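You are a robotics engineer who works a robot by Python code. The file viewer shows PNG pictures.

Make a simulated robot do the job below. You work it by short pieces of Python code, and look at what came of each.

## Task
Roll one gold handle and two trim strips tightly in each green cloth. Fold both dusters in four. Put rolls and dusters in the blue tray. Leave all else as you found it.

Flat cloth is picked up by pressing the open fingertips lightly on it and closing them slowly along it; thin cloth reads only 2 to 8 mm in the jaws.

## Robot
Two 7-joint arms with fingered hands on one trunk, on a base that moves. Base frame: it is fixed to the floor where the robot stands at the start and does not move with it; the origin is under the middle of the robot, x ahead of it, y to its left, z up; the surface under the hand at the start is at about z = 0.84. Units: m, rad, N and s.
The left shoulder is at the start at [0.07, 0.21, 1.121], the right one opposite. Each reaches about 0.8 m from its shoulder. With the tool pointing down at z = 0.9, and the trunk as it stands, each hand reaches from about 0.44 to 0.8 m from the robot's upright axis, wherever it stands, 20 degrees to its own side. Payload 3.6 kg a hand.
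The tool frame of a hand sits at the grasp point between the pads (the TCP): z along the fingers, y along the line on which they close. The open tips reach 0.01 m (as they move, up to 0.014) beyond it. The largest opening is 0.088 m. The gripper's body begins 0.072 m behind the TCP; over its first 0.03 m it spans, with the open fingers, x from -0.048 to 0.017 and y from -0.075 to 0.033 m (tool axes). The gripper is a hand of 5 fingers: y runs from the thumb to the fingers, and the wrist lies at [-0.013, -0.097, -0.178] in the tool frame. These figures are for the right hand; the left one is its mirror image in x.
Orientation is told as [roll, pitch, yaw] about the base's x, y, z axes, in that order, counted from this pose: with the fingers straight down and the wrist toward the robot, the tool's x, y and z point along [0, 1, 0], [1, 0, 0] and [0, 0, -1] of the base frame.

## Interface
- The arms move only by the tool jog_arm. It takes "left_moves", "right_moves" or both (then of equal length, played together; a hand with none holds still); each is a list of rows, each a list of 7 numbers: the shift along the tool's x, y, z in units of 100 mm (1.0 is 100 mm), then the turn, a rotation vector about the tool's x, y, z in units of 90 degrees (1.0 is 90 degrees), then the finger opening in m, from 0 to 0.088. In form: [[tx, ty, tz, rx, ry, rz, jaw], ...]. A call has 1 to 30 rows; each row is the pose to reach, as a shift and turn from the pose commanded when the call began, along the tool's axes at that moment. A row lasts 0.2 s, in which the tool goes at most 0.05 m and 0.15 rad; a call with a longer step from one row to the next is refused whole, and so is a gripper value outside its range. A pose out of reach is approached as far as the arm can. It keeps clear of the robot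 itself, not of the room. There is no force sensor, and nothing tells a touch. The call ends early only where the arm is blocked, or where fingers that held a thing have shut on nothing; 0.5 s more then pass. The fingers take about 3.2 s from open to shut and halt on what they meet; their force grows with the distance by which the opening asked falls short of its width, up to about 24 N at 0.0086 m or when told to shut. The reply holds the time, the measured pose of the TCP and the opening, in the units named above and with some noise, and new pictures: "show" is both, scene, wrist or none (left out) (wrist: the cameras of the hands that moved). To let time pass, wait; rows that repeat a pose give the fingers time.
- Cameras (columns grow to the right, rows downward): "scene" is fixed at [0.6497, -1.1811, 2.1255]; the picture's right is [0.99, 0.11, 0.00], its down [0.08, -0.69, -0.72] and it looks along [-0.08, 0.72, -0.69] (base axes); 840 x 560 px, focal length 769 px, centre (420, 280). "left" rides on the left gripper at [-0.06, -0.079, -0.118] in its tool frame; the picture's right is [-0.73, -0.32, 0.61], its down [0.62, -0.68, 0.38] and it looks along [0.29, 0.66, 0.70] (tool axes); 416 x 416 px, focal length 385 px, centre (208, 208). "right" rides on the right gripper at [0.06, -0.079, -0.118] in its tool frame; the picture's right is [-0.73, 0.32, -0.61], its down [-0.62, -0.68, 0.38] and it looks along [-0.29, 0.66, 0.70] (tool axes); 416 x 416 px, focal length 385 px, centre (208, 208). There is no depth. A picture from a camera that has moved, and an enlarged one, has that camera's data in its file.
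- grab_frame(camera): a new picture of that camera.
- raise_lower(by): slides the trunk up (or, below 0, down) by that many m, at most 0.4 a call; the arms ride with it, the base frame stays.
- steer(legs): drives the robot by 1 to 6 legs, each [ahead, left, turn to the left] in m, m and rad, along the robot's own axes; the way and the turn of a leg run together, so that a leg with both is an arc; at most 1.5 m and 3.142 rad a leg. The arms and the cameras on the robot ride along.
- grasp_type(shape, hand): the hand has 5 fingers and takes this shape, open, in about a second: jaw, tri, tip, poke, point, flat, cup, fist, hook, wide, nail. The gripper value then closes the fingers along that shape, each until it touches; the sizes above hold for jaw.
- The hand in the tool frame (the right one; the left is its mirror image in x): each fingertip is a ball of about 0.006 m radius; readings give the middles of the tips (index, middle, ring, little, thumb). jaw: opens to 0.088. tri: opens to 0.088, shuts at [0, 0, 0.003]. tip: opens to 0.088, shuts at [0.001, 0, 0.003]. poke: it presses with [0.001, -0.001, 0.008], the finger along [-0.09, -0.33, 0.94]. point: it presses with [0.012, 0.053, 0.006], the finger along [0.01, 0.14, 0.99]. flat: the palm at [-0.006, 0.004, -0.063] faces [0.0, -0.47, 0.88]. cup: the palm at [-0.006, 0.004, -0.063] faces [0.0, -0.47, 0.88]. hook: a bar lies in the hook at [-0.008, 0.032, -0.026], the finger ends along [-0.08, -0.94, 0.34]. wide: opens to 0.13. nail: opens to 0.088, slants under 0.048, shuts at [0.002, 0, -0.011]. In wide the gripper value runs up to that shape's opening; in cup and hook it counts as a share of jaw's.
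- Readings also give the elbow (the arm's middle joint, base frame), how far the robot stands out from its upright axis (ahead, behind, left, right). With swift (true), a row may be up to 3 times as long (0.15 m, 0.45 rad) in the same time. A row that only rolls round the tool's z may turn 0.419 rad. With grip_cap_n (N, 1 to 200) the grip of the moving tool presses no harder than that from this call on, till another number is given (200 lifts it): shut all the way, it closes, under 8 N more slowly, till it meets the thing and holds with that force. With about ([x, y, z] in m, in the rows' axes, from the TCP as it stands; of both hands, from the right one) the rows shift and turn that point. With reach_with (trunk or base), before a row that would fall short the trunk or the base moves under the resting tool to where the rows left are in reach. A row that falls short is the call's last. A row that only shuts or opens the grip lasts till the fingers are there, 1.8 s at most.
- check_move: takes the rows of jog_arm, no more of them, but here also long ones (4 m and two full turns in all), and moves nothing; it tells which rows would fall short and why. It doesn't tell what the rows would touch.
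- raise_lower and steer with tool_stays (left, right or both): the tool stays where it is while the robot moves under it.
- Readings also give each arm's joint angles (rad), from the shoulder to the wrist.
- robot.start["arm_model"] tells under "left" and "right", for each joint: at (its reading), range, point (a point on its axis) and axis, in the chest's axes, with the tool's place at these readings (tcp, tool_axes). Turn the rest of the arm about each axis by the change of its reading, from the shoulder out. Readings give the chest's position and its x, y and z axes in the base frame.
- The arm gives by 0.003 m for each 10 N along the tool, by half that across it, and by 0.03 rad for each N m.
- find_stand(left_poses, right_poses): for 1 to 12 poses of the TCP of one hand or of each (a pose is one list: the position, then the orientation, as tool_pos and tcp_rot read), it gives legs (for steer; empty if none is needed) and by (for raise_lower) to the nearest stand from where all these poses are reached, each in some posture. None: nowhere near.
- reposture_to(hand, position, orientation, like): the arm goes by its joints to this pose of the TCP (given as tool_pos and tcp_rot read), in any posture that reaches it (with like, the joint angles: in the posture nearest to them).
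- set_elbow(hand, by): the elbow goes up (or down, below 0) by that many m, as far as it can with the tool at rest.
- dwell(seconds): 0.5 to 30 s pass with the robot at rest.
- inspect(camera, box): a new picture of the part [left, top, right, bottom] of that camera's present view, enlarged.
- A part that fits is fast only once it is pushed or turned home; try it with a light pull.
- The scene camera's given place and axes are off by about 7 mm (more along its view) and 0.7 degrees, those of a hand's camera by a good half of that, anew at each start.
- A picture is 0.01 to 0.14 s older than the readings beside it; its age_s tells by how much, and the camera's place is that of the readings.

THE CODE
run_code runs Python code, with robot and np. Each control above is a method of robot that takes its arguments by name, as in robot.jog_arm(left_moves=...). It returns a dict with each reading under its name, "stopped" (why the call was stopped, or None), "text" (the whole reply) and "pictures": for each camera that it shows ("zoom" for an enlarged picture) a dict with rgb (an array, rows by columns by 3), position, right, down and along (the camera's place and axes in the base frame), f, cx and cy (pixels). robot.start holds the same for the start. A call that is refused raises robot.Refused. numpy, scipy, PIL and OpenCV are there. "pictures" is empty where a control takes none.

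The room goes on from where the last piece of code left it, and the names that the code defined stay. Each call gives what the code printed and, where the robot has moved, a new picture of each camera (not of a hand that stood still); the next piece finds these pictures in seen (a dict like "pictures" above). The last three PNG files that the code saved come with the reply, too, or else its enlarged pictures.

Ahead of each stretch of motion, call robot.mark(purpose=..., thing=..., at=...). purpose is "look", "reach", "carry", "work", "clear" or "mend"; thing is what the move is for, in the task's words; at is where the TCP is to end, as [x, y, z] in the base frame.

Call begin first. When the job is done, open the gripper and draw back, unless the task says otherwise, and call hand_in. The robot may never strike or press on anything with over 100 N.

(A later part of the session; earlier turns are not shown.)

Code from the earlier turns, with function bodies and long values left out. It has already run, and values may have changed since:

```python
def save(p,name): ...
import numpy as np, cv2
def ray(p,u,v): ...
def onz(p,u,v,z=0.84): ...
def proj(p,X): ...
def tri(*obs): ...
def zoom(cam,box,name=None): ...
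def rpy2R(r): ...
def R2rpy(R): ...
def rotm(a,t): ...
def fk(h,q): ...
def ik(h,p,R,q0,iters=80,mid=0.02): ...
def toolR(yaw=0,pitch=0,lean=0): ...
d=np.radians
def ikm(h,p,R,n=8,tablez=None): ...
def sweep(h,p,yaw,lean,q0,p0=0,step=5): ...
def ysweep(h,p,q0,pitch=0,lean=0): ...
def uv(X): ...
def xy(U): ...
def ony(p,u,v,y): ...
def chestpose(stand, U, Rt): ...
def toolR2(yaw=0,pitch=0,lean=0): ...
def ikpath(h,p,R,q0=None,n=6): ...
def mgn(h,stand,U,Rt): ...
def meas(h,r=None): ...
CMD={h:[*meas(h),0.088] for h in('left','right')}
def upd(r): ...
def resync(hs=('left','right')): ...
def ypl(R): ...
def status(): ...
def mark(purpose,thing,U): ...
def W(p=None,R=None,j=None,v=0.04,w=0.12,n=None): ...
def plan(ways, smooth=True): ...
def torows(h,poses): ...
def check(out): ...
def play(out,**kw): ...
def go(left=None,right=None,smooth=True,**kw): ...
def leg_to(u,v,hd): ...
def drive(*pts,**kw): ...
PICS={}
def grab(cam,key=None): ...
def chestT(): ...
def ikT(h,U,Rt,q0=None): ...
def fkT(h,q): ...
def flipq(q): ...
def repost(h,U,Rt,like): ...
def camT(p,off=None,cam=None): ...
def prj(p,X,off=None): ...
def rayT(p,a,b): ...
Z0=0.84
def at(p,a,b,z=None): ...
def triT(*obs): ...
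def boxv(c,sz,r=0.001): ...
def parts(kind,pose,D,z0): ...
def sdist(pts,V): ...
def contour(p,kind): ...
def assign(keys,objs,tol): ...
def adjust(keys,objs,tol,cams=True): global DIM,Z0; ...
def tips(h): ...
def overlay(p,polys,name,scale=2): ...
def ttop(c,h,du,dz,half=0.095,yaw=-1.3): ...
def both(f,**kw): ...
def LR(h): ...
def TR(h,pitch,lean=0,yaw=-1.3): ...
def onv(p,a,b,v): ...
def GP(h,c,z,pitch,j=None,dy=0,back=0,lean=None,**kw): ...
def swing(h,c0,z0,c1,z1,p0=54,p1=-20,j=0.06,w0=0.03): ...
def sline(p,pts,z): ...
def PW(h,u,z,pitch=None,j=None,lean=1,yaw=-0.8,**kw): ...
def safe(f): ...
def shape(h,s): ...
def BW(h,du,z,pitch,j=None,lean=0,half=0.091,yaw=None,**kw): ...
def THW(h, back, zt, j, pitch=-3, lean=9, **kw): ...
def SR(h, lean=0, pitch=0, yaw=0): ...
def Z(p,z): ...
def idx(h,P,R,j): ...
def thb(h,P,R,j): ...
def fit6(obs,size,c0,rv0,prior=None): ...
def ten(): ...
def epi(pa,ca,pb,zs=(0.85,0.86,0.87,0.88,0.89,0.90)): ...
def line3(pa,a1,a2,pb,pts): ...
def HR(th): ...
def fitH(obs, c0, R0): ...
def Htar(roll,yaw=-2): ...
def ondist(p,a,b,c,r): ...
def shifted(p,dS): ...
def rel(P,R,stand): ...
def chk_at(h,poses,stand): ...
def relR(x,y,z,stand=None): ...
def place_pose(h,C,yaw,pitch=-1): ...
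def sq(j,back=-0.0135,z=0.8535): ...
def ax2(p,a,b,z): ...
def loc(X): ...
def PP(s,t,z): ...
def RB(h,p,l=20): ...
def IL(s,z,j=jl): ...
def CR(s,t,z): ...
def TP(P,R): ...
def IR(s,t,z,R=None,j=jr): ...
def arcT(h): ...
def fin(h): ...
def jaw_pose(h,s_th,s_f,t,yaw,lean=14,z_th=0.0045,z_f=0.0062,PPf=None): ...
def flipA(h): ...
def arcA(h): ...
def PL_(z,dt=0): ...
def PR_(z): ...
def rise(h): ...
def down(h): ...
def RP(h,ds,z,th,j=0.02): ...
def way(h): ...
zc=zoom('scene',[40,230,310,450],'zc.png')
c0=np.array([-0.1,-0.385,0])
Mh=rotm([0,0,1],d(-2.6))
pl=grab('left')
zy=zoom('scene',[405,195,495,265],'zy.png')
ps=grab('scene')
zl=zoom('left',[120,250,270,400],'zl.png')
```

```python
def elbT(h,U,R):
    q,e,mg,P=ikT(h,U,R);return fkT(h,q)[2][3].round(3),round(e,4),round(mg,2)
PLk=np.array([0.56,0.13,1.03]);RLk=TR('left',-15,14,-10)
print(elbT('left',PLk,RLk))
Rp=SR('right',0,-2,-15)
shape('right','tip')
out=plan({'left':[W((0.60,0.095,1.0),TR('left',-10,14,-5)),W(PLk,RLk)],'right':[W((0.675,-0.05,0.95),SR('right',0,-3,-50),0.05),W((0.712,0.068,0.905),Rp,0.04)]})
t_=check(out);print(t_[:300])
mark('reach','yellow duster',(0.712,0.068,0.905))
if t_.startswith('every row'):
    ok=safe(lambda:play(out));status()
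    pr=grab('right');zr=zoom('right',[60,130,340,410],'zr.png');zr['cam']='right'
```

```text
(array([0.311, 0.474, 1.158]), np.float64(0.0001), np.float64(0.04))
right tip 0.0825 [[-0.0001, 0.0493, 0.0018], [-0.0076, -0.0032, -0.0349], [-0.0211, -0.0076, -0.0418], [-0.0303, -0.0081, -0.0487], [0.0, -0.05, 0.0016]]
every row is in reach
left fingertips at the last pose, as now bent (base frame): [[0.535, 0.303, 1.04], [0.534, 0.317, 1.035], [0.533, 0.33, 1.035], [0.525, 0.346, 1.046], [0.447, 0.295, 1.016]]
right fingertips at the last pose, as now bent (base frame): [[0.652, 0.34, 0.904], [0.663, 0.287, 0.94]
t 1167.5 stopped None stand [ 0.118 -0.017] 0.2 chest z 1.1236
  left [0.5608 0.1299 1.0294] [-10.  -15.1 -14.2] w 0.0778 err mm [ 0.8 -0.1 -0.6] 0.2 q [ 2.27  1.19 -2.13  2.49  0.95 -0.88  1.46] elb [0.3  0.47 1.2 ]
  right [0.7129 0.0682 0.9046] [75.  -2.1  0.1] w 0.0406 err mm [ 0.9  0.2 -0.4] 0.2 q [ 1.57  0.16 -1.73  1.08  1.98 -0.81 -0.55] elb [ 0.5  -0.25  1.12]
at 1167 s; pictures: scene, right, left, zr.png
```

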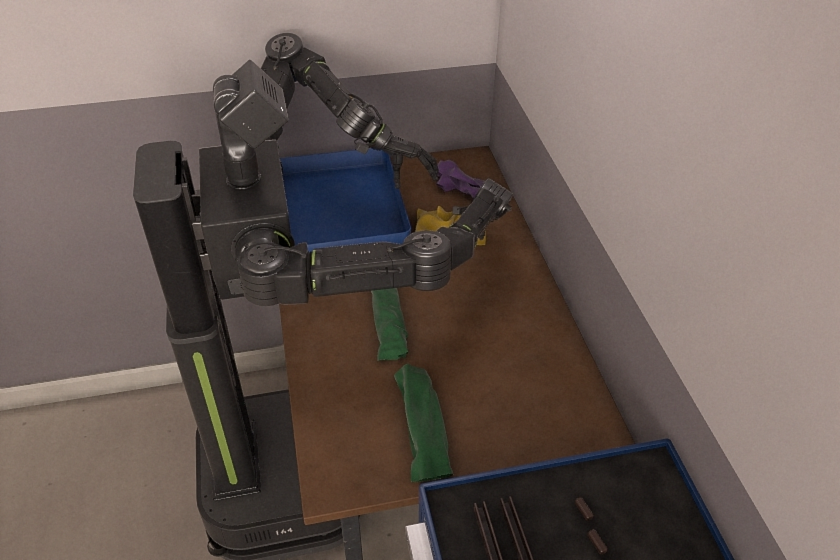

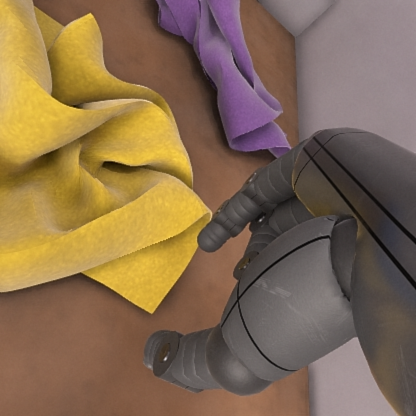

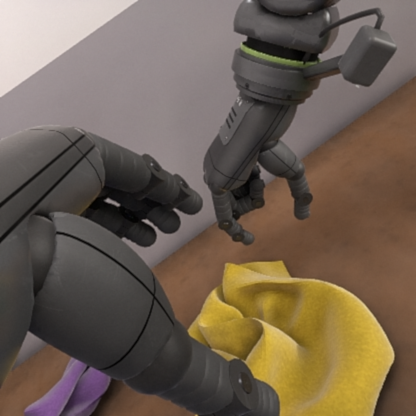

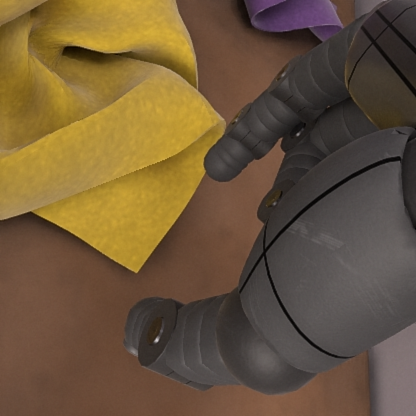

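```python
print('corner',triT((zr,136,273),(zy,703,400)))
print('edge a',at(zr,33,211,0.841).round(4))
print('loop',triT((zr,226,122),(zy,680,207)))
print('upper edge',line3(zy,(660,255),(555,397),zr,[(200,140),(160,162),(100,185),(33,210)]))
print('edge b',line3(zy,(703,400),(703,290),zr,[(150,252),(180,214),(203,185)]))
```

```text
corner (array([0.7305, 0.0753, 0.8404]), [0.0003, 0.0003])
edge a [0.6873 0.0827 0.841 ]
loop (array([0.7355, 0.1271, 0.8774]), [0.0002, 0.0002])
upper edge [array([0.7303, 0.1199, 0.8694]), array([0.7161, 0.104 , 0.8683]), array([0.7001, 0.091 , 0.8602]), array([0.6841, 0.0783, 0.8515])]
edge b [array([0.733 , 0.0836, 0.8426]), array([0.7359, 0.0964, 0.8544]), array([0.7382, 0.1062, 0.8637])]
at 1167 s; pictures: none, as the robot has not moved
```

```python
zr2=zoom('right',[0,0,200,200],'zr2.png');zr2['cam']='right'
zl2=zoom('left',[180,216,400,416],'zl2.png');zl2['cam']='left'
zy2=zoom('scene',[405,195,475,245],'zy2.png');zy2['cam']='scene'
```

```text
at 1167 s; pictures: zr2.png, zl2.png, zy2.png
```

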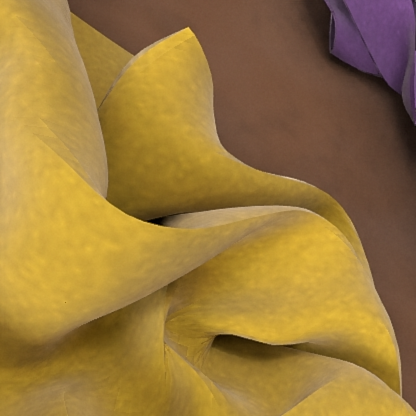

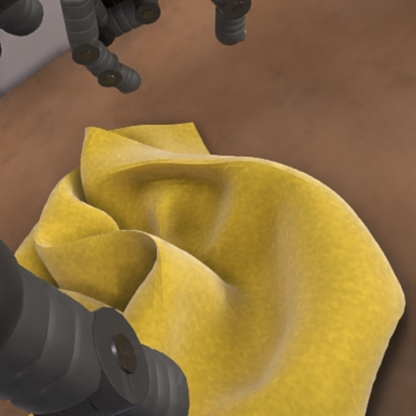

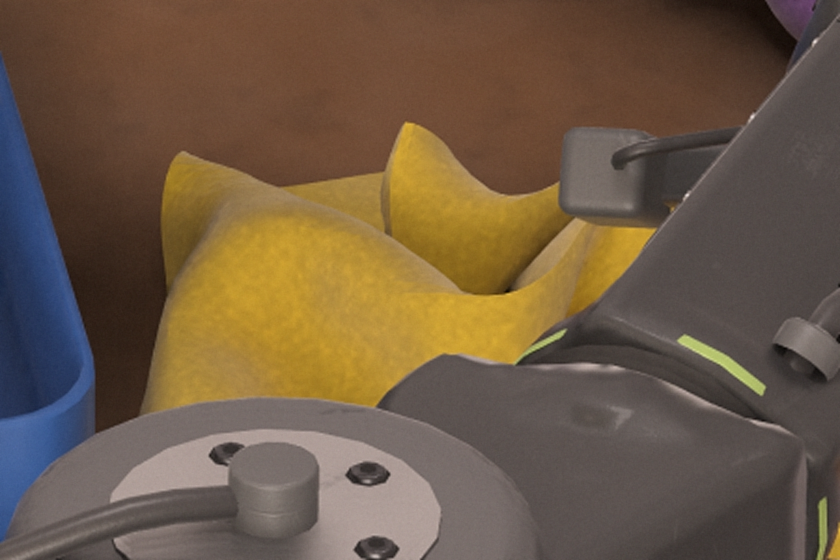

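```python
zl3=zoom('left',[215,262,305,312],'zl3.png');zl3['cam']='left'
zr3=zoom('right',[70,190,230,330],'zr3.png');zr3['cam']='right'
print('corner',triT((zr,136,273),(zy,703,400),(zl2,193,123)))
print('cusp',triT((zr,226,122),(zy,680,207),(zl2,85,128)))
print('edge b',line3(zr,(136,273),(203,185),zl2,[(193,123),(170,124),(150,125),(125,127),(105,130)]))
```

```text
corner (array([0.7305, 0.0751, 0.8408]), [0.0005, 0.0002, 0.0004])
cusp (array([0.734 , 0.1239, 0.8807]), [0.0009, 0.0005, 0.0005])
edge b [array([0.7297, 0.0753, 0.8421]), array([0.7328, 0.0858, 0.8487]), array([0.7355, 0.0949, 0.8543]), array([0.7393, 0.1064, 0.8604]), array([0.743 , 0.116 , 0.8638])]
at 1167 s; pictures: zl3.png, zr3.png
```

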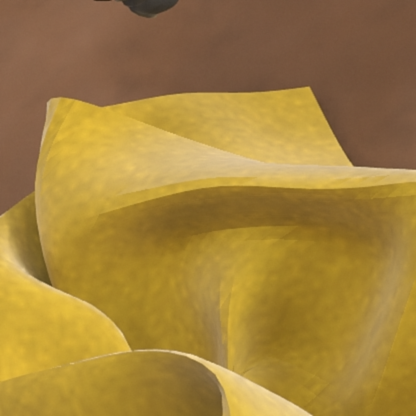

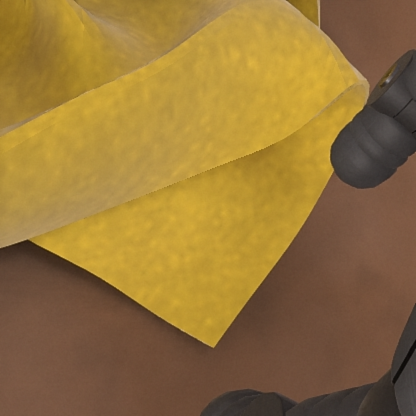

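```python
for P,R in [((0.62,0.16,1.14),TR('left',-45,10,-5)),((0.66,0.22,1.08),TR('left',-40,0,0)),((0.66,0.25,1.05),TR('left',-35,-5,0)),((0.64,0.26,1.05),TR('left',-45,-10,0)),((0.66,0.27,1.04),TR('left',-40,0,-10))]:
    print(P,elbT('left',P,R),check(plan({'left':[W(P,R)]}))[:60].replace('\n',' '))
Rq=TR('right',5,0,25);print(Rq.round(2))
Pq=thb('right',(0.710,0.088,0.852),Rq,0.04);print(Pq, Pq+Rq@[0,0.026,0.003], Pq+Rq@[0.06,-0.079,-0.118], elbT('right',Pq,Rq))
```

```text
(0.62, 0.16, 1.14) (array([0.301, 0.479, 1.161]), np.float64(0.0), np.float64(0.06)) every row is in reach left fingertips at the last pose, as n
(0.66, 0.22, 1.08) (array([0.31 , 0.476, 1.146]), np.float64(0.0), np.float64(0.17)) every row is in reach left fingertips at the last pose, as n
(0.66, 0.25, 1.05) (array([0.301, 0.48 , 1.14 ]), np.float64(0.0), np.float64(0.2)) every row is in reach left fingertips at the last pose, as n
(0.64, 0.26, 1.05) (array([0.286, 0.486, 1.122]), np.float64(0.0001), np.float64(0.08)) every row is in reach left fingertips at the last pose, as n
(0.66, 0.27, 1.04) (array([0.247, 0.496, 1.123]), np.float64(0.0), np.float64(0.27)) every row is in reach left fingertips at the last pose, as n
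[[-0.42  0.9  -0.08]
 [ 0.91  0.42 -0.04]
 [ 0.   -0.09 -1.  ]]
[0.7337 0.0991 0.8527] [0.7569 0.1099 0.8475] [0.6463 0.1245 0.9772] (array([ 0.492, -0.177,  1.089]), np.float64(0.0), np.float64(0.33))
at 1167 s; pictures: scene
```

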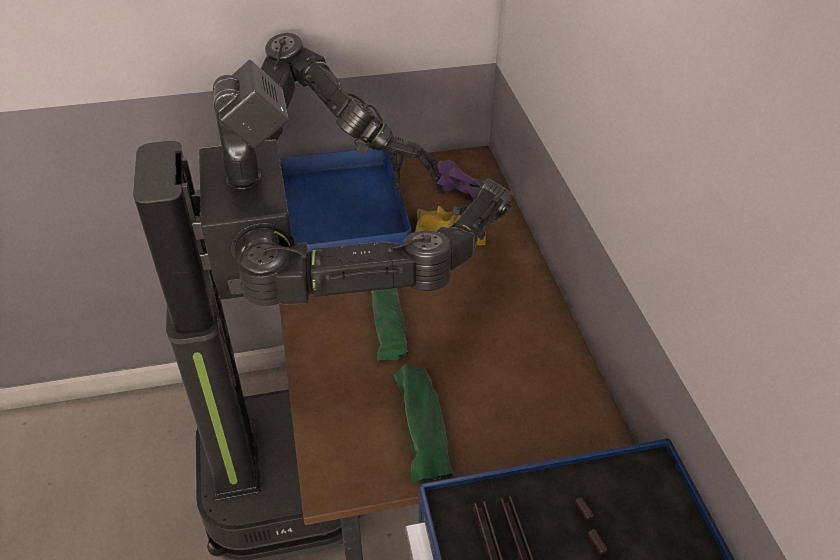

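```python
for P,R in [((0.72,0.24,1.05),TR('left',-30,0,5)),((0.74,0.25,1.05),TR('left',-30,-10,10)),((0.72,0.25,1.03),TR('left',-15,0,10)),((0.70,0.25,1.02),TR('left',-5,0,10)),((0.72,0.26,1.02),TR('left',-10,-10,15))]:
    print(P,elbT('left',P,R),(np.array(P)+R@[-0.06,-0.079,-0.118]).round(3),check(plan({'left':[W(P,R)]}))[:60].replace('\n',' '))
```

```text
(0.72, 0.24, 1.05) (array([0.35 , 0.455, 1.155]), np.float64(0.0), np.float64(0.35)) [0.598 0.169 1.113] every row is in reach left fingertips at the last pose, as n
(0.74, 0.25, 1.05) (array([0.385, 0.424, 1.187]), np.float64(0.0), np.float64(0.15)) [0.634 0.151 1.102] every row is in reach left fingertips at the last pose, as n
(0.72, 0.25, 1.03) (array([0.367, 0.439, 1.18 ]), np.float64(0.0), np.float64(0.28)) [0.625 0.172 1.124] every row is in reach left fingertips at the last pose, as n
(0.7, 0.25, 1.02) (array([0.368, 0.436, 1.19 ]), np.float64(0.0), np.float64(0.24)) [0.623 0.175 1.131] every row is in reach left fingertips at the last pose, as n
(0.72, 0.26, 1.02) (array([0.391, 0.409, 1.211]), np.float64(0.0), np.float64(0.14)) [0.648 0.158 1.11 ] every row is in reach left fingertips at the last pose, as n
at 1167 s; pictures: scene
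```

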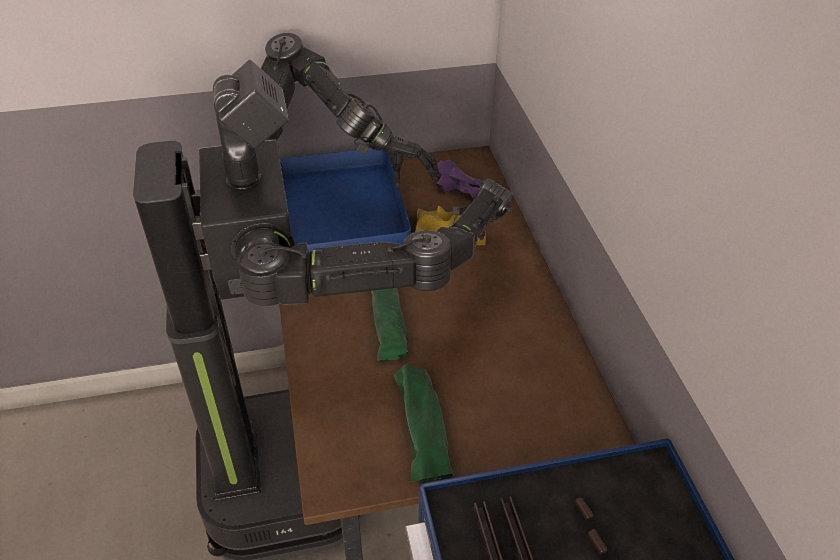

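```python
PLk=np.array([0.72,0.265,1.03]);RLk=TR('left',-12,0,6)
Pa=thb('right',(0.717,0.085,0.853),Rq,0.04);Pq=thb('right',(0.711,0.088,0.8515),Rq,0.04)
out=plan({'left':[W((0.64,0.21,1.04),TR('left',-14,8,-2)),W(PLk,RLk),W(),W()],
          'right':[W((0.722,0.076,0.905),TR('right',0,0,62)),W(Pa+[0,-0.004,0.035],Rq),W(Pa,v=0.012),W(Pq,n=2)]})
t_=check(out);print(t_[:60],[elbT('left',*out['left'][i][:2])[0].tolist() for i in (1,3,5)])
mark('reach','yellow duster',Pq)
if t_.startswith('every row'):
    ok=safe(lambda:play(out));status()
    print(tips('right')[[0,4]].round(4))
    zr=zoom('right',[90,170,330,410],'zr.png');zr['cam']='right'
```

```text
every row is in reach
left fingertips at the last pose, as n [[0.311, 0.475, 1.16], [0.321, 0.469, 1.164], [0.336, 0.461, 1.168]]
t 1171.5 stopped None stand [ 0.117 -0.017] 0.2 chest z 1.1234
  left [0.7212 0.2654 1.0295] [  6.1 -12.   -0.3] w 0.0778 err mm [ 1.2  0.4 -0.5] 0.3 q [ 2.18  0.99 -2.16  1.85  1.09 -0.94  1.16] elb [0.35 0.44 1.22]
  right [0.7355 0.0988 0.8523] [24.9  5.1 -0.1] w 0.0403 err mm [ 0.8 -0.2  0.1] 0.2 q [ 1.56 -0.08 -1.89  0.96  1.35 -0.87  0.78] elb [ 0.49 -0.17  1.11]
[[0.7595 0.11   0.8473]
 [0.7107 0.0874 0.8528]]
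at 1172 s; pictures: scene, right, left, zr.png
```

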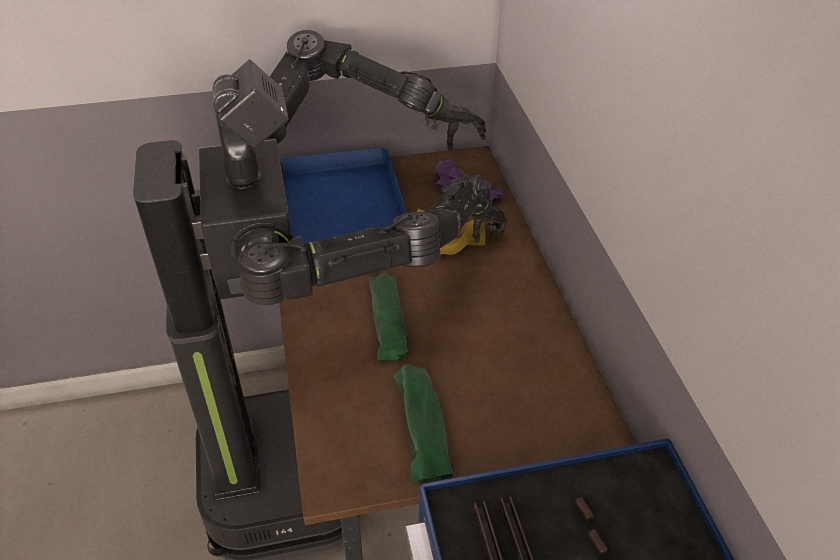

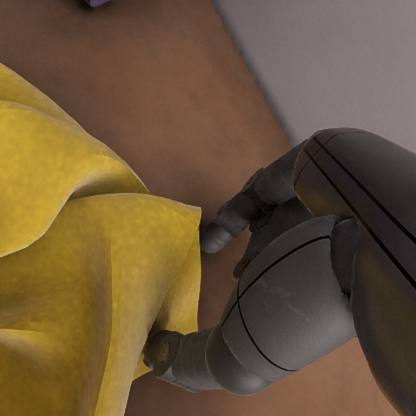

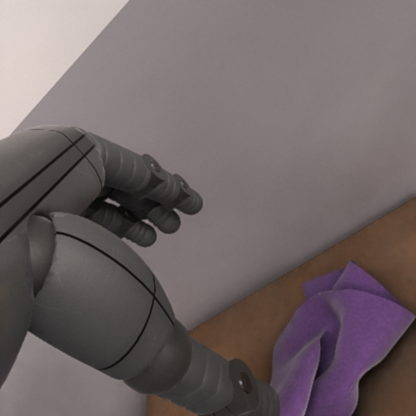

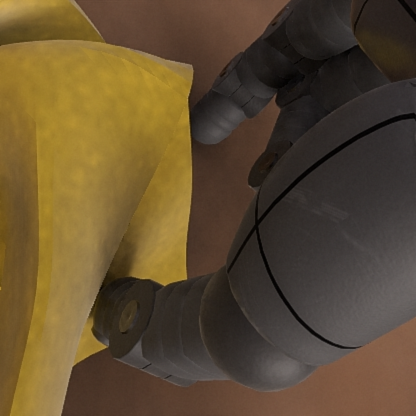

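```python
save(grab('left','left_purple'),'l.png');PICS['zl_purple']=zoom('left',[250,240,416,416]);PICS['zl_purple']['cam']='left'
js=np.linspace(0.04,0,11)[1:]
ws=[W(thb('right',(0.711,0.088,0.8465+(j+0.012)*0.087),Rq,j),Rq,j,n=1) for j in js]+[W(n=2)]
ok=safe(lambda:go(right=ws,smooth=False,grip_cap_n=13));status()
print(tips('right')[[0,4]].round(4))
zr=zoom('right',[90,170,330,410],'zr.png');zr['cam']='right'
zy2=zoom('scene',[455,205,515,255],'zy2.png')
```

```text
t 1174.5 stopped None stand [ 0.117 -0.017] 0.2 chest z 1.122
  left [0.7211 0.2655 1.0295] [  6.1 -12.   -0.3] w 0.0778 err mm [ 1.1  0.5 -0.5] 0.3 q [ 2.18  0.99 -2.16  1.85  1.09 -0.94  1.16] elb [0.35 0.44 1.22]
  right [0.7177 0.0905 0.8498] [24.9  5.1 -0.1] w 0.0043 err mm [ 1.1 -0.1 -0.2] 0.2 q [ 1.51  0.01 -1.78  1.12  1.18 -0.95  0.86] elb [ 0.5 -0.2  1.1]
[[0.7148 0.0923 0.8493]
 [0.723  0.0859 0.8521]]
at 1175 s; pictures: scene, right, l.png, zr.png, zy2.png
```

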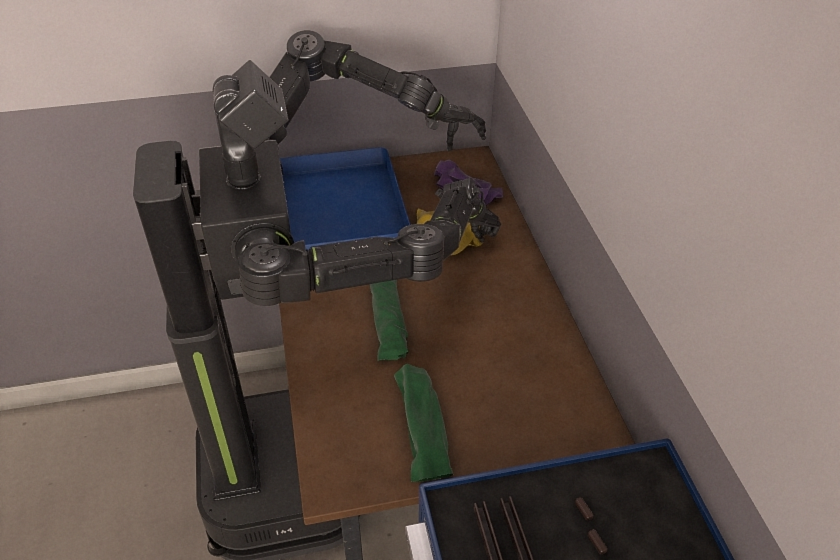

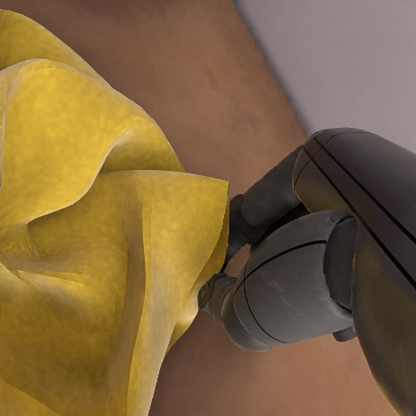

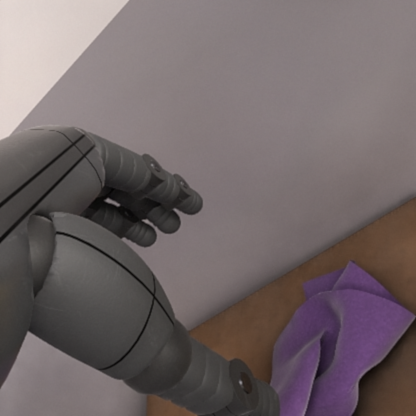

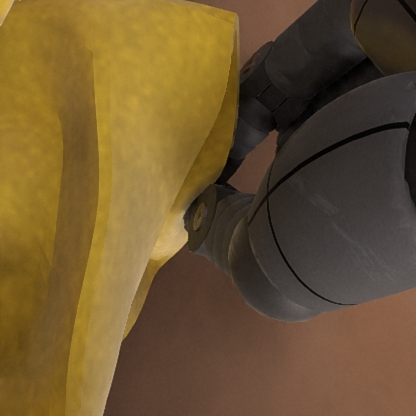

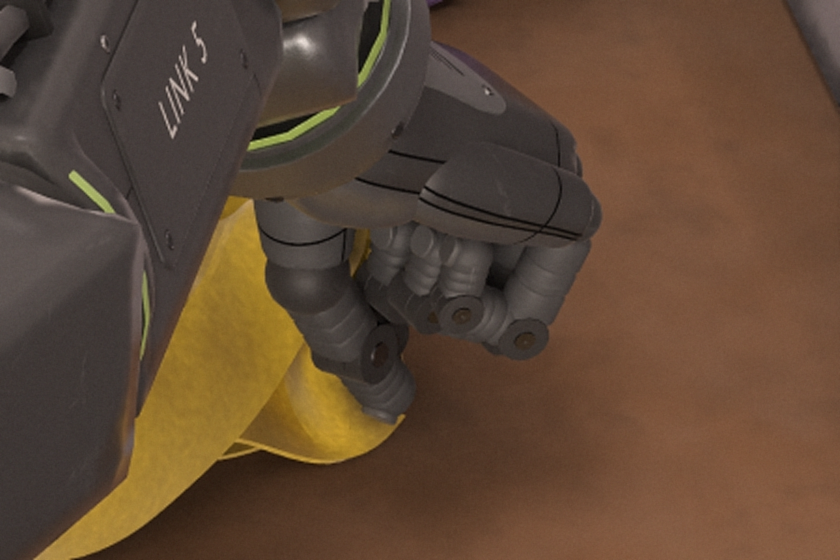

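```python
mark('work','yellow duster',(0.70,0.0,1.22))
p=CMD['right'][0]
ok=safe(lambda:go(right=[W(p+[0.003,-0.006,0.015],v=0.006),W(p+[0.005,-0.02,0.055],v=0.012)]));status()
print(tips('right')[[0,4]].round(4))
zr=zoom('right',[90,170,330,410],'zr.png');zr['cam']='right'
zy2=zoom('scene',[445,195,525,255],'zy2.png')
```

```text
t 1176.5 stopped None stand [ 0.117 -0.017] 0.2 chest z 1.122
  left [0.7212 0.2655 1.0295] [  6.1 -12.   -0.3] w 0.0778 err mm [ 1.2  0.5 -0.5] 0.3 q [ 2.18  0.99 -2.16  1.85  1.09 -0.94  1.16] elb [0.35 0.44 1.22]
  right [0.7222 0.0702 0.9045] [24.9  5.1 -0.1] w 0.0028 err mm [ 0.5 -0.5 -0.5] 0.2 q [ 1.59  0.09 -1.71  1.21  1.24 -1.04  0.82] elb [ 0.5  -0.22  1.12]
[[0.7152 0.072  0.9072]
 [0.73   0.0693 0.9066]]
at 1177 s; pictures: scene, right, zr.png, zy2.png
```

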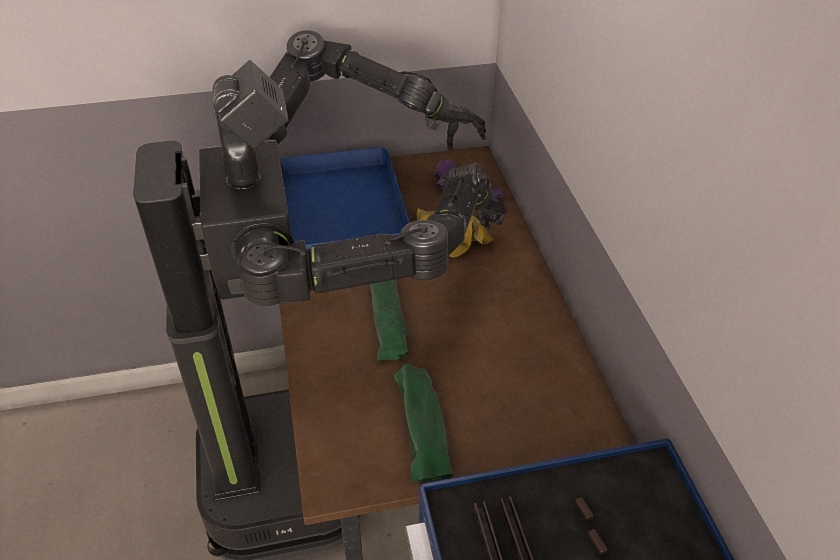

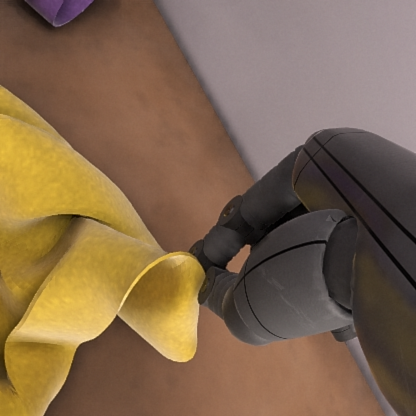

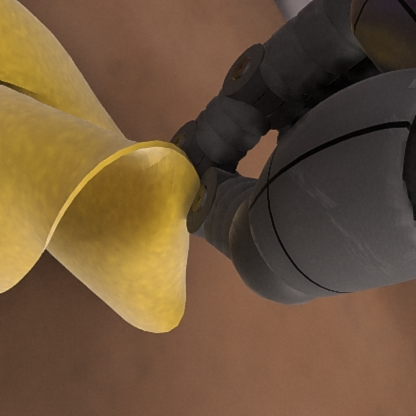

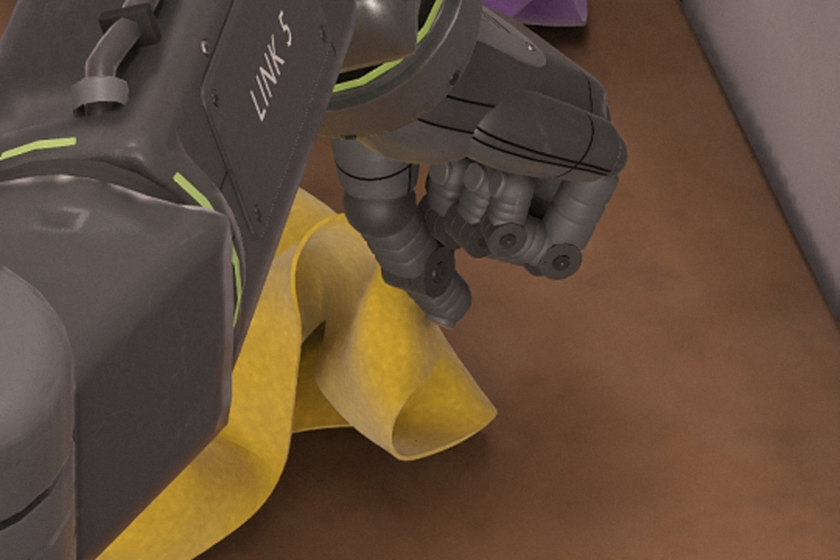

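```python
out=plan({'right':[W((0.71,0.06,1.0),TR('right',-5,0,24),v=0.025),W((0.69,0.02,1.11),TR('right',-22,0,20),v=0.03),W((0.67,-0.06,1.23),TR('right',-38,0,15),v=0.03)]})
t_=check(out);print(t_[:200])
if t_.startswith('every row'):
    ok=safe(lambda:play(out));status()
    print(tips('right')[[0,4]].round(4))
    zy2=zoom('scene',[410,130,560,290],'zy2.png');zy2['cam']='scene'
```

```text
every row is in reach
right fingertips at the last pose, as now bent (base frame): [[0.647, 0.156, 1.228], [0.632, 0.133, 1.267], [0.635, 0.118, 1.271], [0.638, 0.108, 1.275], [0.659, 0.154, 1.236]]
t 1180.0 stopped None stand [ 0.117 -0.017] 0.2 chest z 1.1228
  left [0.7211 0.2649 1.0295] [  6.1 -12.   -0.3] w 0.0778 err mm [ 1.1 -0.1 -0.5] 0.3 q [ 2.18  0.99 -2.16  1.84  1.09 -0.94  1.16] elb [0.35 0.44 1.22]
  right [ 0.6701 -0.0599  1.2295] [ 15.3 -37.8  -0.1] w 0.0028 err mm [ 0.1  0.1 -0.5] 0.3 q [ 2.09  0.68 -1.52  2.01  0.88 -1.18  1.28] elb [ 0.41 -0.4   1.25]
[[ 0.6632 -0.057   1.2277]
 [ 0.6745 -0.063   1.2356]]
at 1180 s; pictures: scene, right, zy2.png
```

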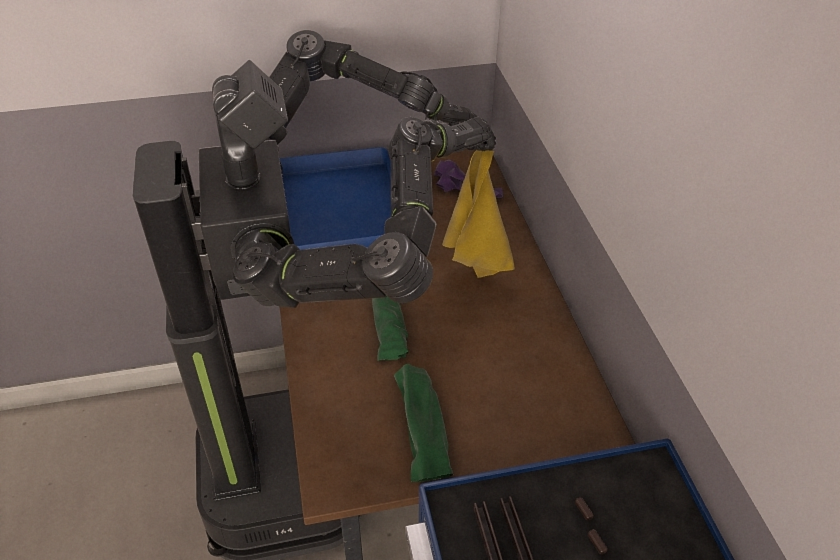

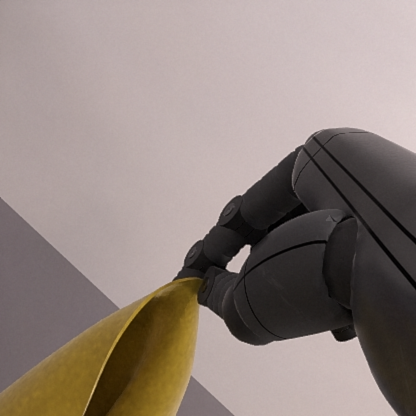

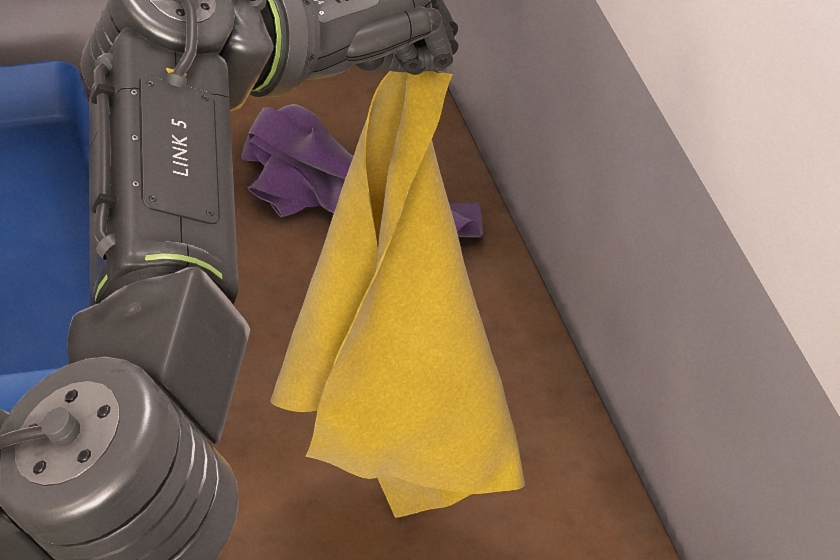

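```python
for v_ in (-0.06,-0.09,-0.12,-0.15):
    print(v_,'D',onv(zy2,306,457,v_).round(3),'diag',onv(zy2,395,517,v_).round(3),'lobeL',onv(zy2,272,402,v_).round(3),'lobeR',onv(zy2,524,487,v_).round(3),'C',onv(zy2,452,73,v_).round(3))
def HSK(h,az,down=0,roll=0):
    # handshake pose: fingers point at azimuth az (deg), tipped down; camera on top
    zt=np.array([np.cos(d(az))*np.cos(d(down)),np.sin(d(az))*np.cos(d(down)),-np.sin(d(down))])
    yt=np.array([-np.sin(d(az)),np.cos(d(az)),0])*(1 if h=='left' else -1)
    R=np.c_[np.cross(yt,zt),yt,zt];return rotm(zt,d(roll))@R
for P,az,dn in [((0.62,-0.03,0.99),-35,10),((0.68,-0.06,0.99),-35,10),((0.62,0.0,0.99),-50,15),((0.68,-0.06,0.99),-20,10),((0.68,-0.06,0.99),0,10)]:
    R=HSK('left',az,dn);print(P,az,dn,elbT('left',P,R),check(plan({'left':[W(P,R)]}))[:150].replace('\n',' '))
```

```text
-0.06 D [ 0.606 -0.06   0.932] diag [ 0.671 -0.06   0.864] lobeL [ 0.582 -0.06   0.985] lobeR [ 0.763 -0.06   0.873] C [ 0.686 -0.06   1.225]
-0.09 D [ 0.598 -0.09   0.961] diag [ 0.661 -0.09   0.894] lobeL [ 0.574 -0.09   1.013] lobeR [ 0.751 -0.09   0.903] C [ 0.675 -0.09   1.247]
-0.12 D [ 0.589 -0.12   0.989] diag [ 0.651 -0.12   0.924] lobeL [ 0.566 -0.12   1.04 ] lobeR [ 0.738 -0.12   0.933] C [ 0.665 -0.12   1.268]
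-0.15 D [ 0.58  -0.15   1.018] diag [ 0.641 -0.15   0.954] lobeL [ 0.558 -0.15   1.067] lobeR [ 0.726 -0.15   0.963] C [ 0.654 -0.15   1.29 ]
(0.62, -0.03, 0.99) -35 10 (array([0.246, 0.141, 0.825]), np.float64(0.0), np.float64(0.28)) left hand would fall short: row 10, 11, 12, 13 (row 10: joint 6, 7 at its end (1 is at the shoulder); short by 0.025 m and 0.122 rad; another posture 
(0.68, -0.06, 0.99) -35 10 (array([0.308, 0.135, 0.845]), np.float64(0.0), np.float64(0.27)) left hand would fall short: row 10, 11, 12, 13 (row 10: joint 6, 7 at its end (1 is at the shoulder); short by 0.008 m and 0.035 rad; another posture 
(0.62, 0.0, 0.99) -50 15 (array([0.312, 0.276, 0.853]), np.float64(0.0001), np.float64(0.18)) every row is in reach left fingertips at the last pose, as now bent (base frame): [[0.616, 0.233, 0.994], [0.613, 0.235, 0.979], [0.608, 0.239, 0.967]
(0.68, -0.06, 0.99) -20 10 (array([0.3  , 0.084, 0.858]), np.float64(0.0001), np.float64(0.1)) left hand would fall short: row 9, 10, 11, 12, 13, 14 (row 9: joint 6, 7 at its end (1 is at the shoulder); short by 0.011 m and 0.052 rad; the last p
(0.68, -0.06, 0.99) 0 10 (array([0.311, 0.064, 0.872]), np.float64(0.0653), np.float64(0.02)) left hand would fall short: row 9, 10, 11, 12, 13, 14, 15, 16 (row 9: joint 6, 7 at its end (1 is at the shoulder); short by 0.019 m and 0.105 rad; no
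at 1182 s; pictures: scene
```

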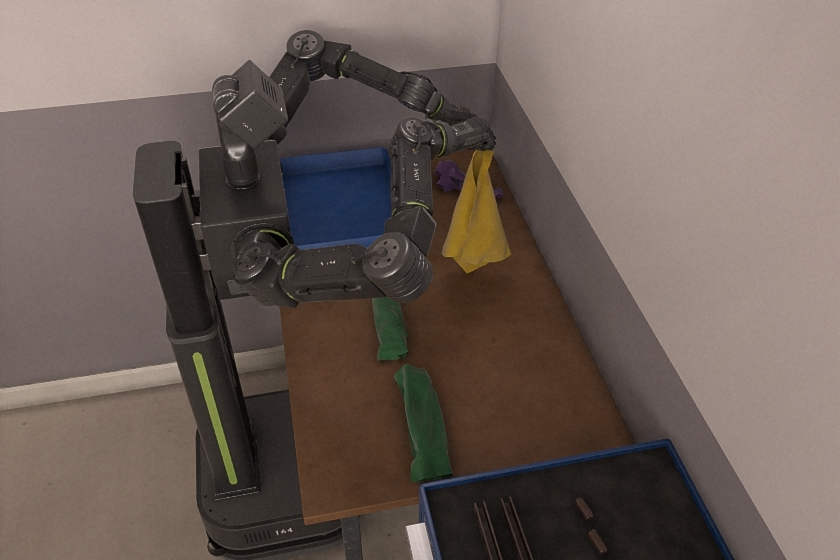

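```python
r=upd(robot.dwell(seconds=2.0))
zy2=zoom('scene',[420,135,540,290],'zy2.png');zy2['cam']='scene'
print(zy2['rgb'].shape)
```

```text
(560, 840, 3)
at 1187 s; pictures: scene, zy2.png
```

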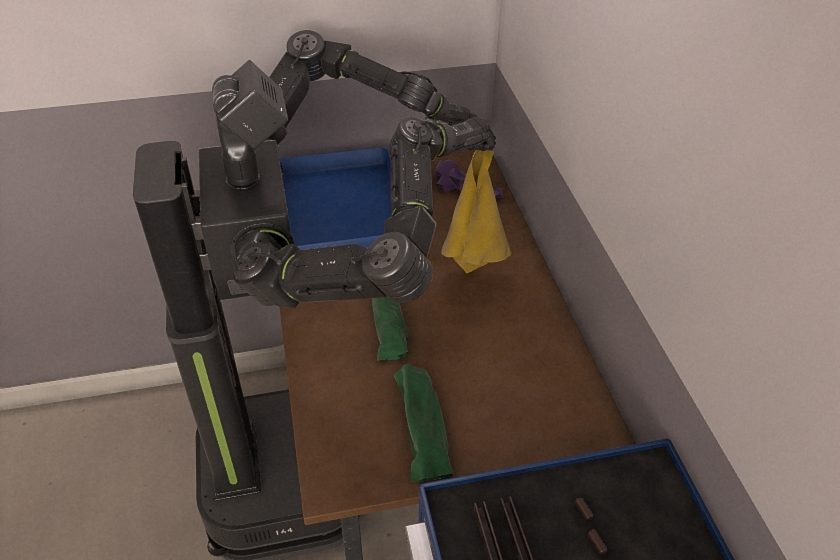

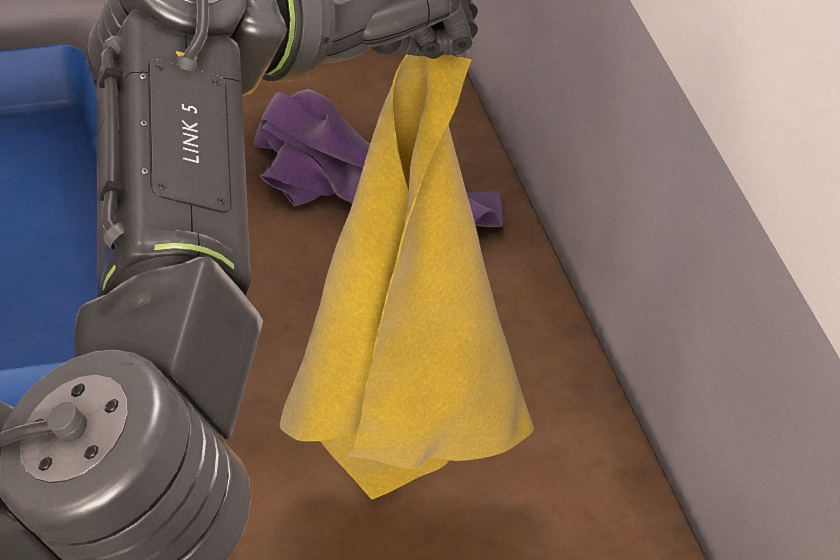

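```python
for v_ in (-0.06,-0.09,-0.12):
    print(v_,'D',onv(zy2,352,458,v_).round(3),np.linalg.norm(onv(zy2,352,458,v_)-[0.669,-0.06,1.23]).round(3))
for P in [(0.56,-0.05,1.02),(0.66,-0.08,1.04)]:
  for az,dn,ro in [(-15,10,180),(-15,30,180),(-15,10,150),(-15,10,-150),(-30,10,180),(-30,0,-150),(-30,0,150)]:
    R=HSK('left',az,dn,ro)
    if P[0]==0.56: print('   y',R[:,1].round(2))
    print(P,az,dn,ro,elbT('left',P,R),check(plan({'left':[W(P,R)]}))[:130].replace('\n',' '))
```

```text
-0.06 D [ 0.628 -0.06   0.924] 0.309
-0.09 D [ 0.618 -0.09   0.953] 0.283
-0.12 D [ 0.609 -0.12   0.982] 0.262
   y [-0.26 -0.97  0.  ]
(0.56, -0.05, 1.02) -15 10 180 (array([0.436, 0.377, 1.11 ]), np.float64(0.0), np.float64(0.07)) every row is in reach left fingertips at the last pose, as now bent (base frame): [[0.552, 0.086, 1.014], [0.556, 0.086, 1.029], [
   y [-0.26 -0.97  0.  ]
(0.56, -0.05, 1.02) -15 30 180 (array([0.437, 0.371, 1.166]), np.float64(0.0), np.float64(0.14)) every row is in reach left fingertips at the last pose, as now bent (base frame): [[0.55, 0.086, 1.014], [0.559, 0.087, 1.026], [0
   y [-0.14 -0.86  0.49]
(0.56, -0.05, 1.02) -15 10 150 (array([0.422, 0.376, 1.036]), np.float64(0.0), np.float64(0.1)) every row is in reach left fingertips at the last pose, as now bent (base frame): [[0.556, 0.09, 1.037], [0.559, 0.098, 1.05], [0.
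   y [-0.31 -0.81 -0.49]
(0.56, -0.05, 1.02) -15 10 -150 (array([0.448, 0.351, 1.177]), np.float64(0.0), np.float64(0.09)) every row is in reach left fingertips at the last pose, as now bent (base frame): [[0.548, 0.094, 0.993], [0.552, 0.087, 1.005], [
   y [-0.5  -0.87  0.  ]
(0.56, -0.05, 1.02) -30 10 180 (array([0.415, 0.403, 1.125]), np.float64(0.0), np.float64(0.17)) every row is in reach left fingertips at the last pose, as now bent (base frame): [[0.541, 0.086, 1.014], [0.544, 0.086, 1.029], [
   y [-0.43 -0.75 -0.5 ]
(0.56, -0.05, 1.02) -30 0 -150 (array([0.426, 0.387, 1.16 ]), np.float64(0.0), np.float64(0.13)) every row is in reach left fingertips at the last pose, as now bent (base frame): [[0.543, 0.095, 0.993], [0.543, 0.087, 1.006], [
   y [-0.43 -0.75  0.5 ]
(0.56, -0.05, 1.02) -30 0 150 (array([0.398, 0.401, 1.031]), np.float64(0.0), np.float64(0.25)) every row is in reach left fingertips at the last pose, as now bent (base frame): [[0.542, 0.09, 1.038], [0.545, 0.097, 1.051], [0
(0.66, -0.08, 1.04) -15 10 180 (array([0.46 , 0.339, 1.144]), np.float64(0.0), np.float64(0.46)) every row is in reach left fingertips at the last pose, as now bent (base frame): [[0.657, 0.089, 1.034], [0.66, 0.09, 1.049], [0.
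(0.66, -0.08, 1.04) -15 30 180 (array([0.457, 0.325, 1.199]), np.float64(0.0), np.float64(0.56)) every row is in reach left fingertips at the last pose, as now bent (base frame): [[0.655, 0.089, 1.034], [0.663, 0.09, 1.047], [0
(0.66, -0.08, 1.04) -15 10 150 (array([0.457, 0.339, 1.078]), np.float64(0.0), np.float64(0.46)) every row is in reach left fingertips at the last pose, as now bent (base frame): [[0.66, 0.093, 1.057], [0.663, 0.101, 1.07], [0.
(0.66, -0.08, 1.04) -15 10 -150 (array([0.46 , 0.314, 1.206]), np.float64(0.0), np.float64(0.49)) every row is in reach left fingertips at the last pose, as now bent (base frame): [[0.652, 0.098, 1.013], [0.656, 0.09, 1.026], [0
(0.66, -0.08, 1.04) -30 10 180 (array([0.45 , 0.356, 1.14 ]), np.float64(0.0), np.float64(0.58)) every row is in reach left fingertips at the last pose, as now bent (base frame): [[0.645, 0.09, 1.034], [0.648, 0.089, 1.049], [0
(0.66, -0.08, 1.04) -30 0 -150 (array([0.452, 0.335, 1.2  ]), np.float64(0.0), np.float64(0.53)) every row is in reach left fingertips at the last pose, as now bent (base frame): [[0.647, 0.098, 1.013], [0.647, 0.09, 1.026], [0
(0.66, -0.08, 1.04) -30 0 150 (array([0.443, 0.354, 1.054]), np.float64(0.0), np.float64(0.62)) every row is in reach left fingertips at the last pose, as now bent (base frame): [[0.646, 0.093, 1.058], [0.649, 0.1, 1.071], [0.
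at 1187 s; pictures: scene
```

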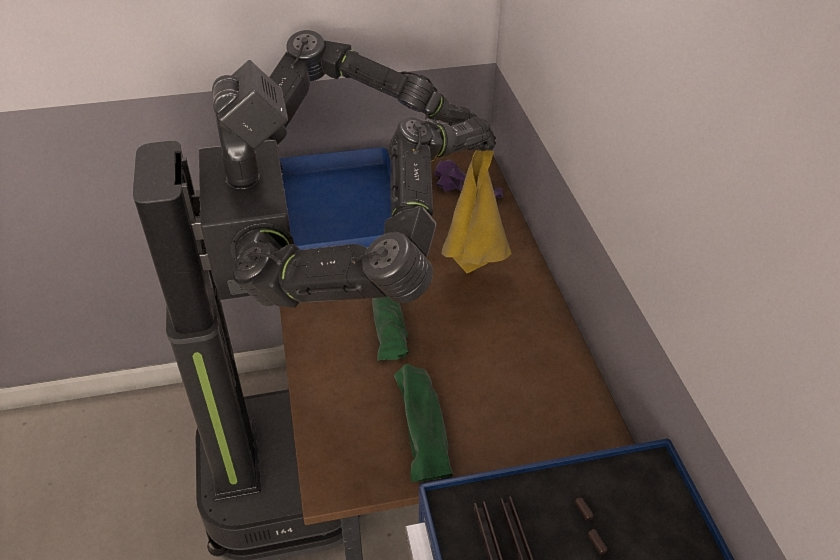

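```python
mark('carry','yellow duster',(0.67,-0.263,1.23))
r=drive((0.117,-0.22,0));CMD['right'][2]=0.0;status()
shape('left','tip')
dv=CMD['right'][0][1]+0.06
RLp=HSK('left',-15,5,160)
out=plan({'left':[W((0.63,0.17+dv,1.04),HSK('left',-20,45,125),0.06),W((0.565,0.04+dv,1.02),HSK('left',-18,15,150),0.045),W((0.565,-0.06+dv,1.01),RLp,0.04)],
          'right':[W((0.69,-0.06+dv,1.265)),W((0.708,-0.06+dv,1.297)),W((0.71,-0.06+dv,1.30))]})
t_=check(out);print(t_[:200],len(out['left']),[elbT('left',*out['left'][i][:2])[0].tolist() for i in range(0,len(out['left']),4)])
```

```text
t 1188.8 stopped None stand [ 0.119 -0.218] 0.1 chest z 1.1228
  left [0.7211 0.0585 1.03  ] [  5.9 -12.   -0.2] w 0.0778 err mm [0. 0. 0.] 0.0 q [ 2.18  0.99 -2.16  1.85  1.09 -0.94  1.16] elb [0.35 0.23 1.22]
  right [ 0.6693 -0.2665  1.23  ] [ 15.1 -37.8  -0. ] w 0.0028 err mm [0. 0. 0.] 0.0 q [ 2.09  0.68 -1.52  2.01  0.89 -1.19  1.27] elb [ 0.41 -0.6   1.25]
left tip 0.0815 [[-0.0006, 0.0479, 0.0023], [0.0083, -0.0022, -0.035], [0.0217, -0.0061, -0.044], [0.0305, -0.0082, -0.047], [0.0009, -0.0495, 0.0011]]
every row is in reach
left fingertips at the last pose, as now bent (base frame): [[0.626, -0.117, 1.024], [0.585, -0.07, 1.019], [0.577, -0.062, 1.031], [0.573, -0.057, 1.04], [0.617, -0.025, 0.992]] 19 [[0.35, 0.25, 1.164], [0.308, 0.274, 1.135], [0.278, 0.285, 1.126], [0.299, 0.278, 1.11], [0.376, 0.227, 1.063]]
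at 1190 s; pictures: scene, right, left
```

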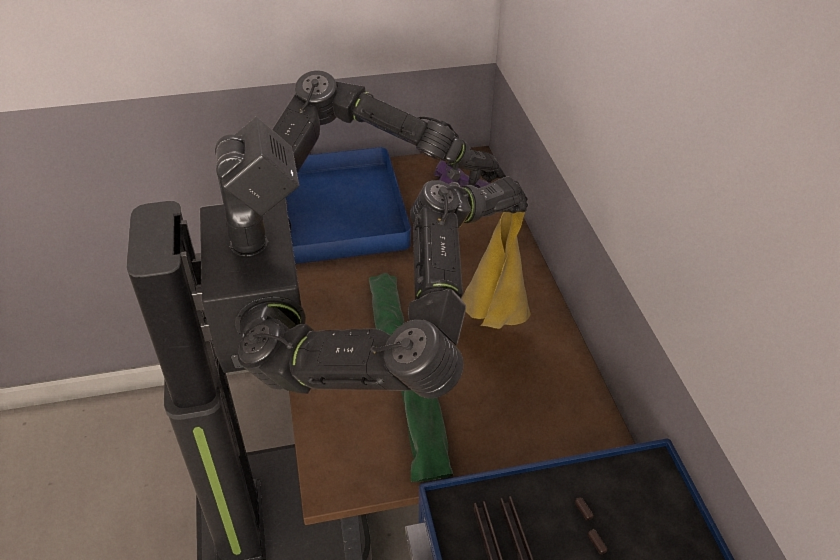

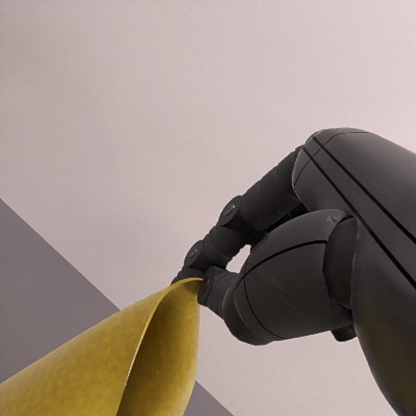

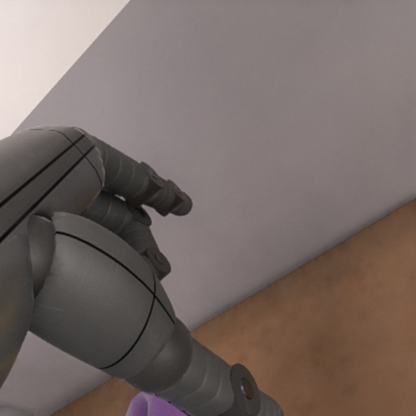

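```python
mark('reach','yellow duster',(0.565,-0.06+dv,1.01))
ok=safe(lambda:play(out));r=upd(robot.dwell(seconds=1.5));status()
zy2=zoom('scene',[440,185,580,335],'zy2.png');zy2['cam']='scene';pl=grab('left')
```

```text
t 1196.3 stopped None stand [ 0.118 -0.218] 0.1 chest z 1.1232
  left [ 0.5651 -0.2649  1.0092] [-103.3  -20.1   84.7] w 0.0409 err mm [ 0.1  1.7 -0.8] 0.2 q [ 1.31  0.68 -1.8   2.37 -0.7  -0.9   0.61] elb [0.43 0.16 1.05]
  right [ 0.7105 -0.2653  1.3003] [ 15.1 -37.8  -0.1] w 0.0028 err mm [0.5 1.3 0.3] 0.1 q [ 2.14  0.57 -1.46  1.68  1.04 -1.13  1.04] elb [ 0.42 -0.57  1.27]
at 1197 s; pictures: scene, right, left, zy2.png
```

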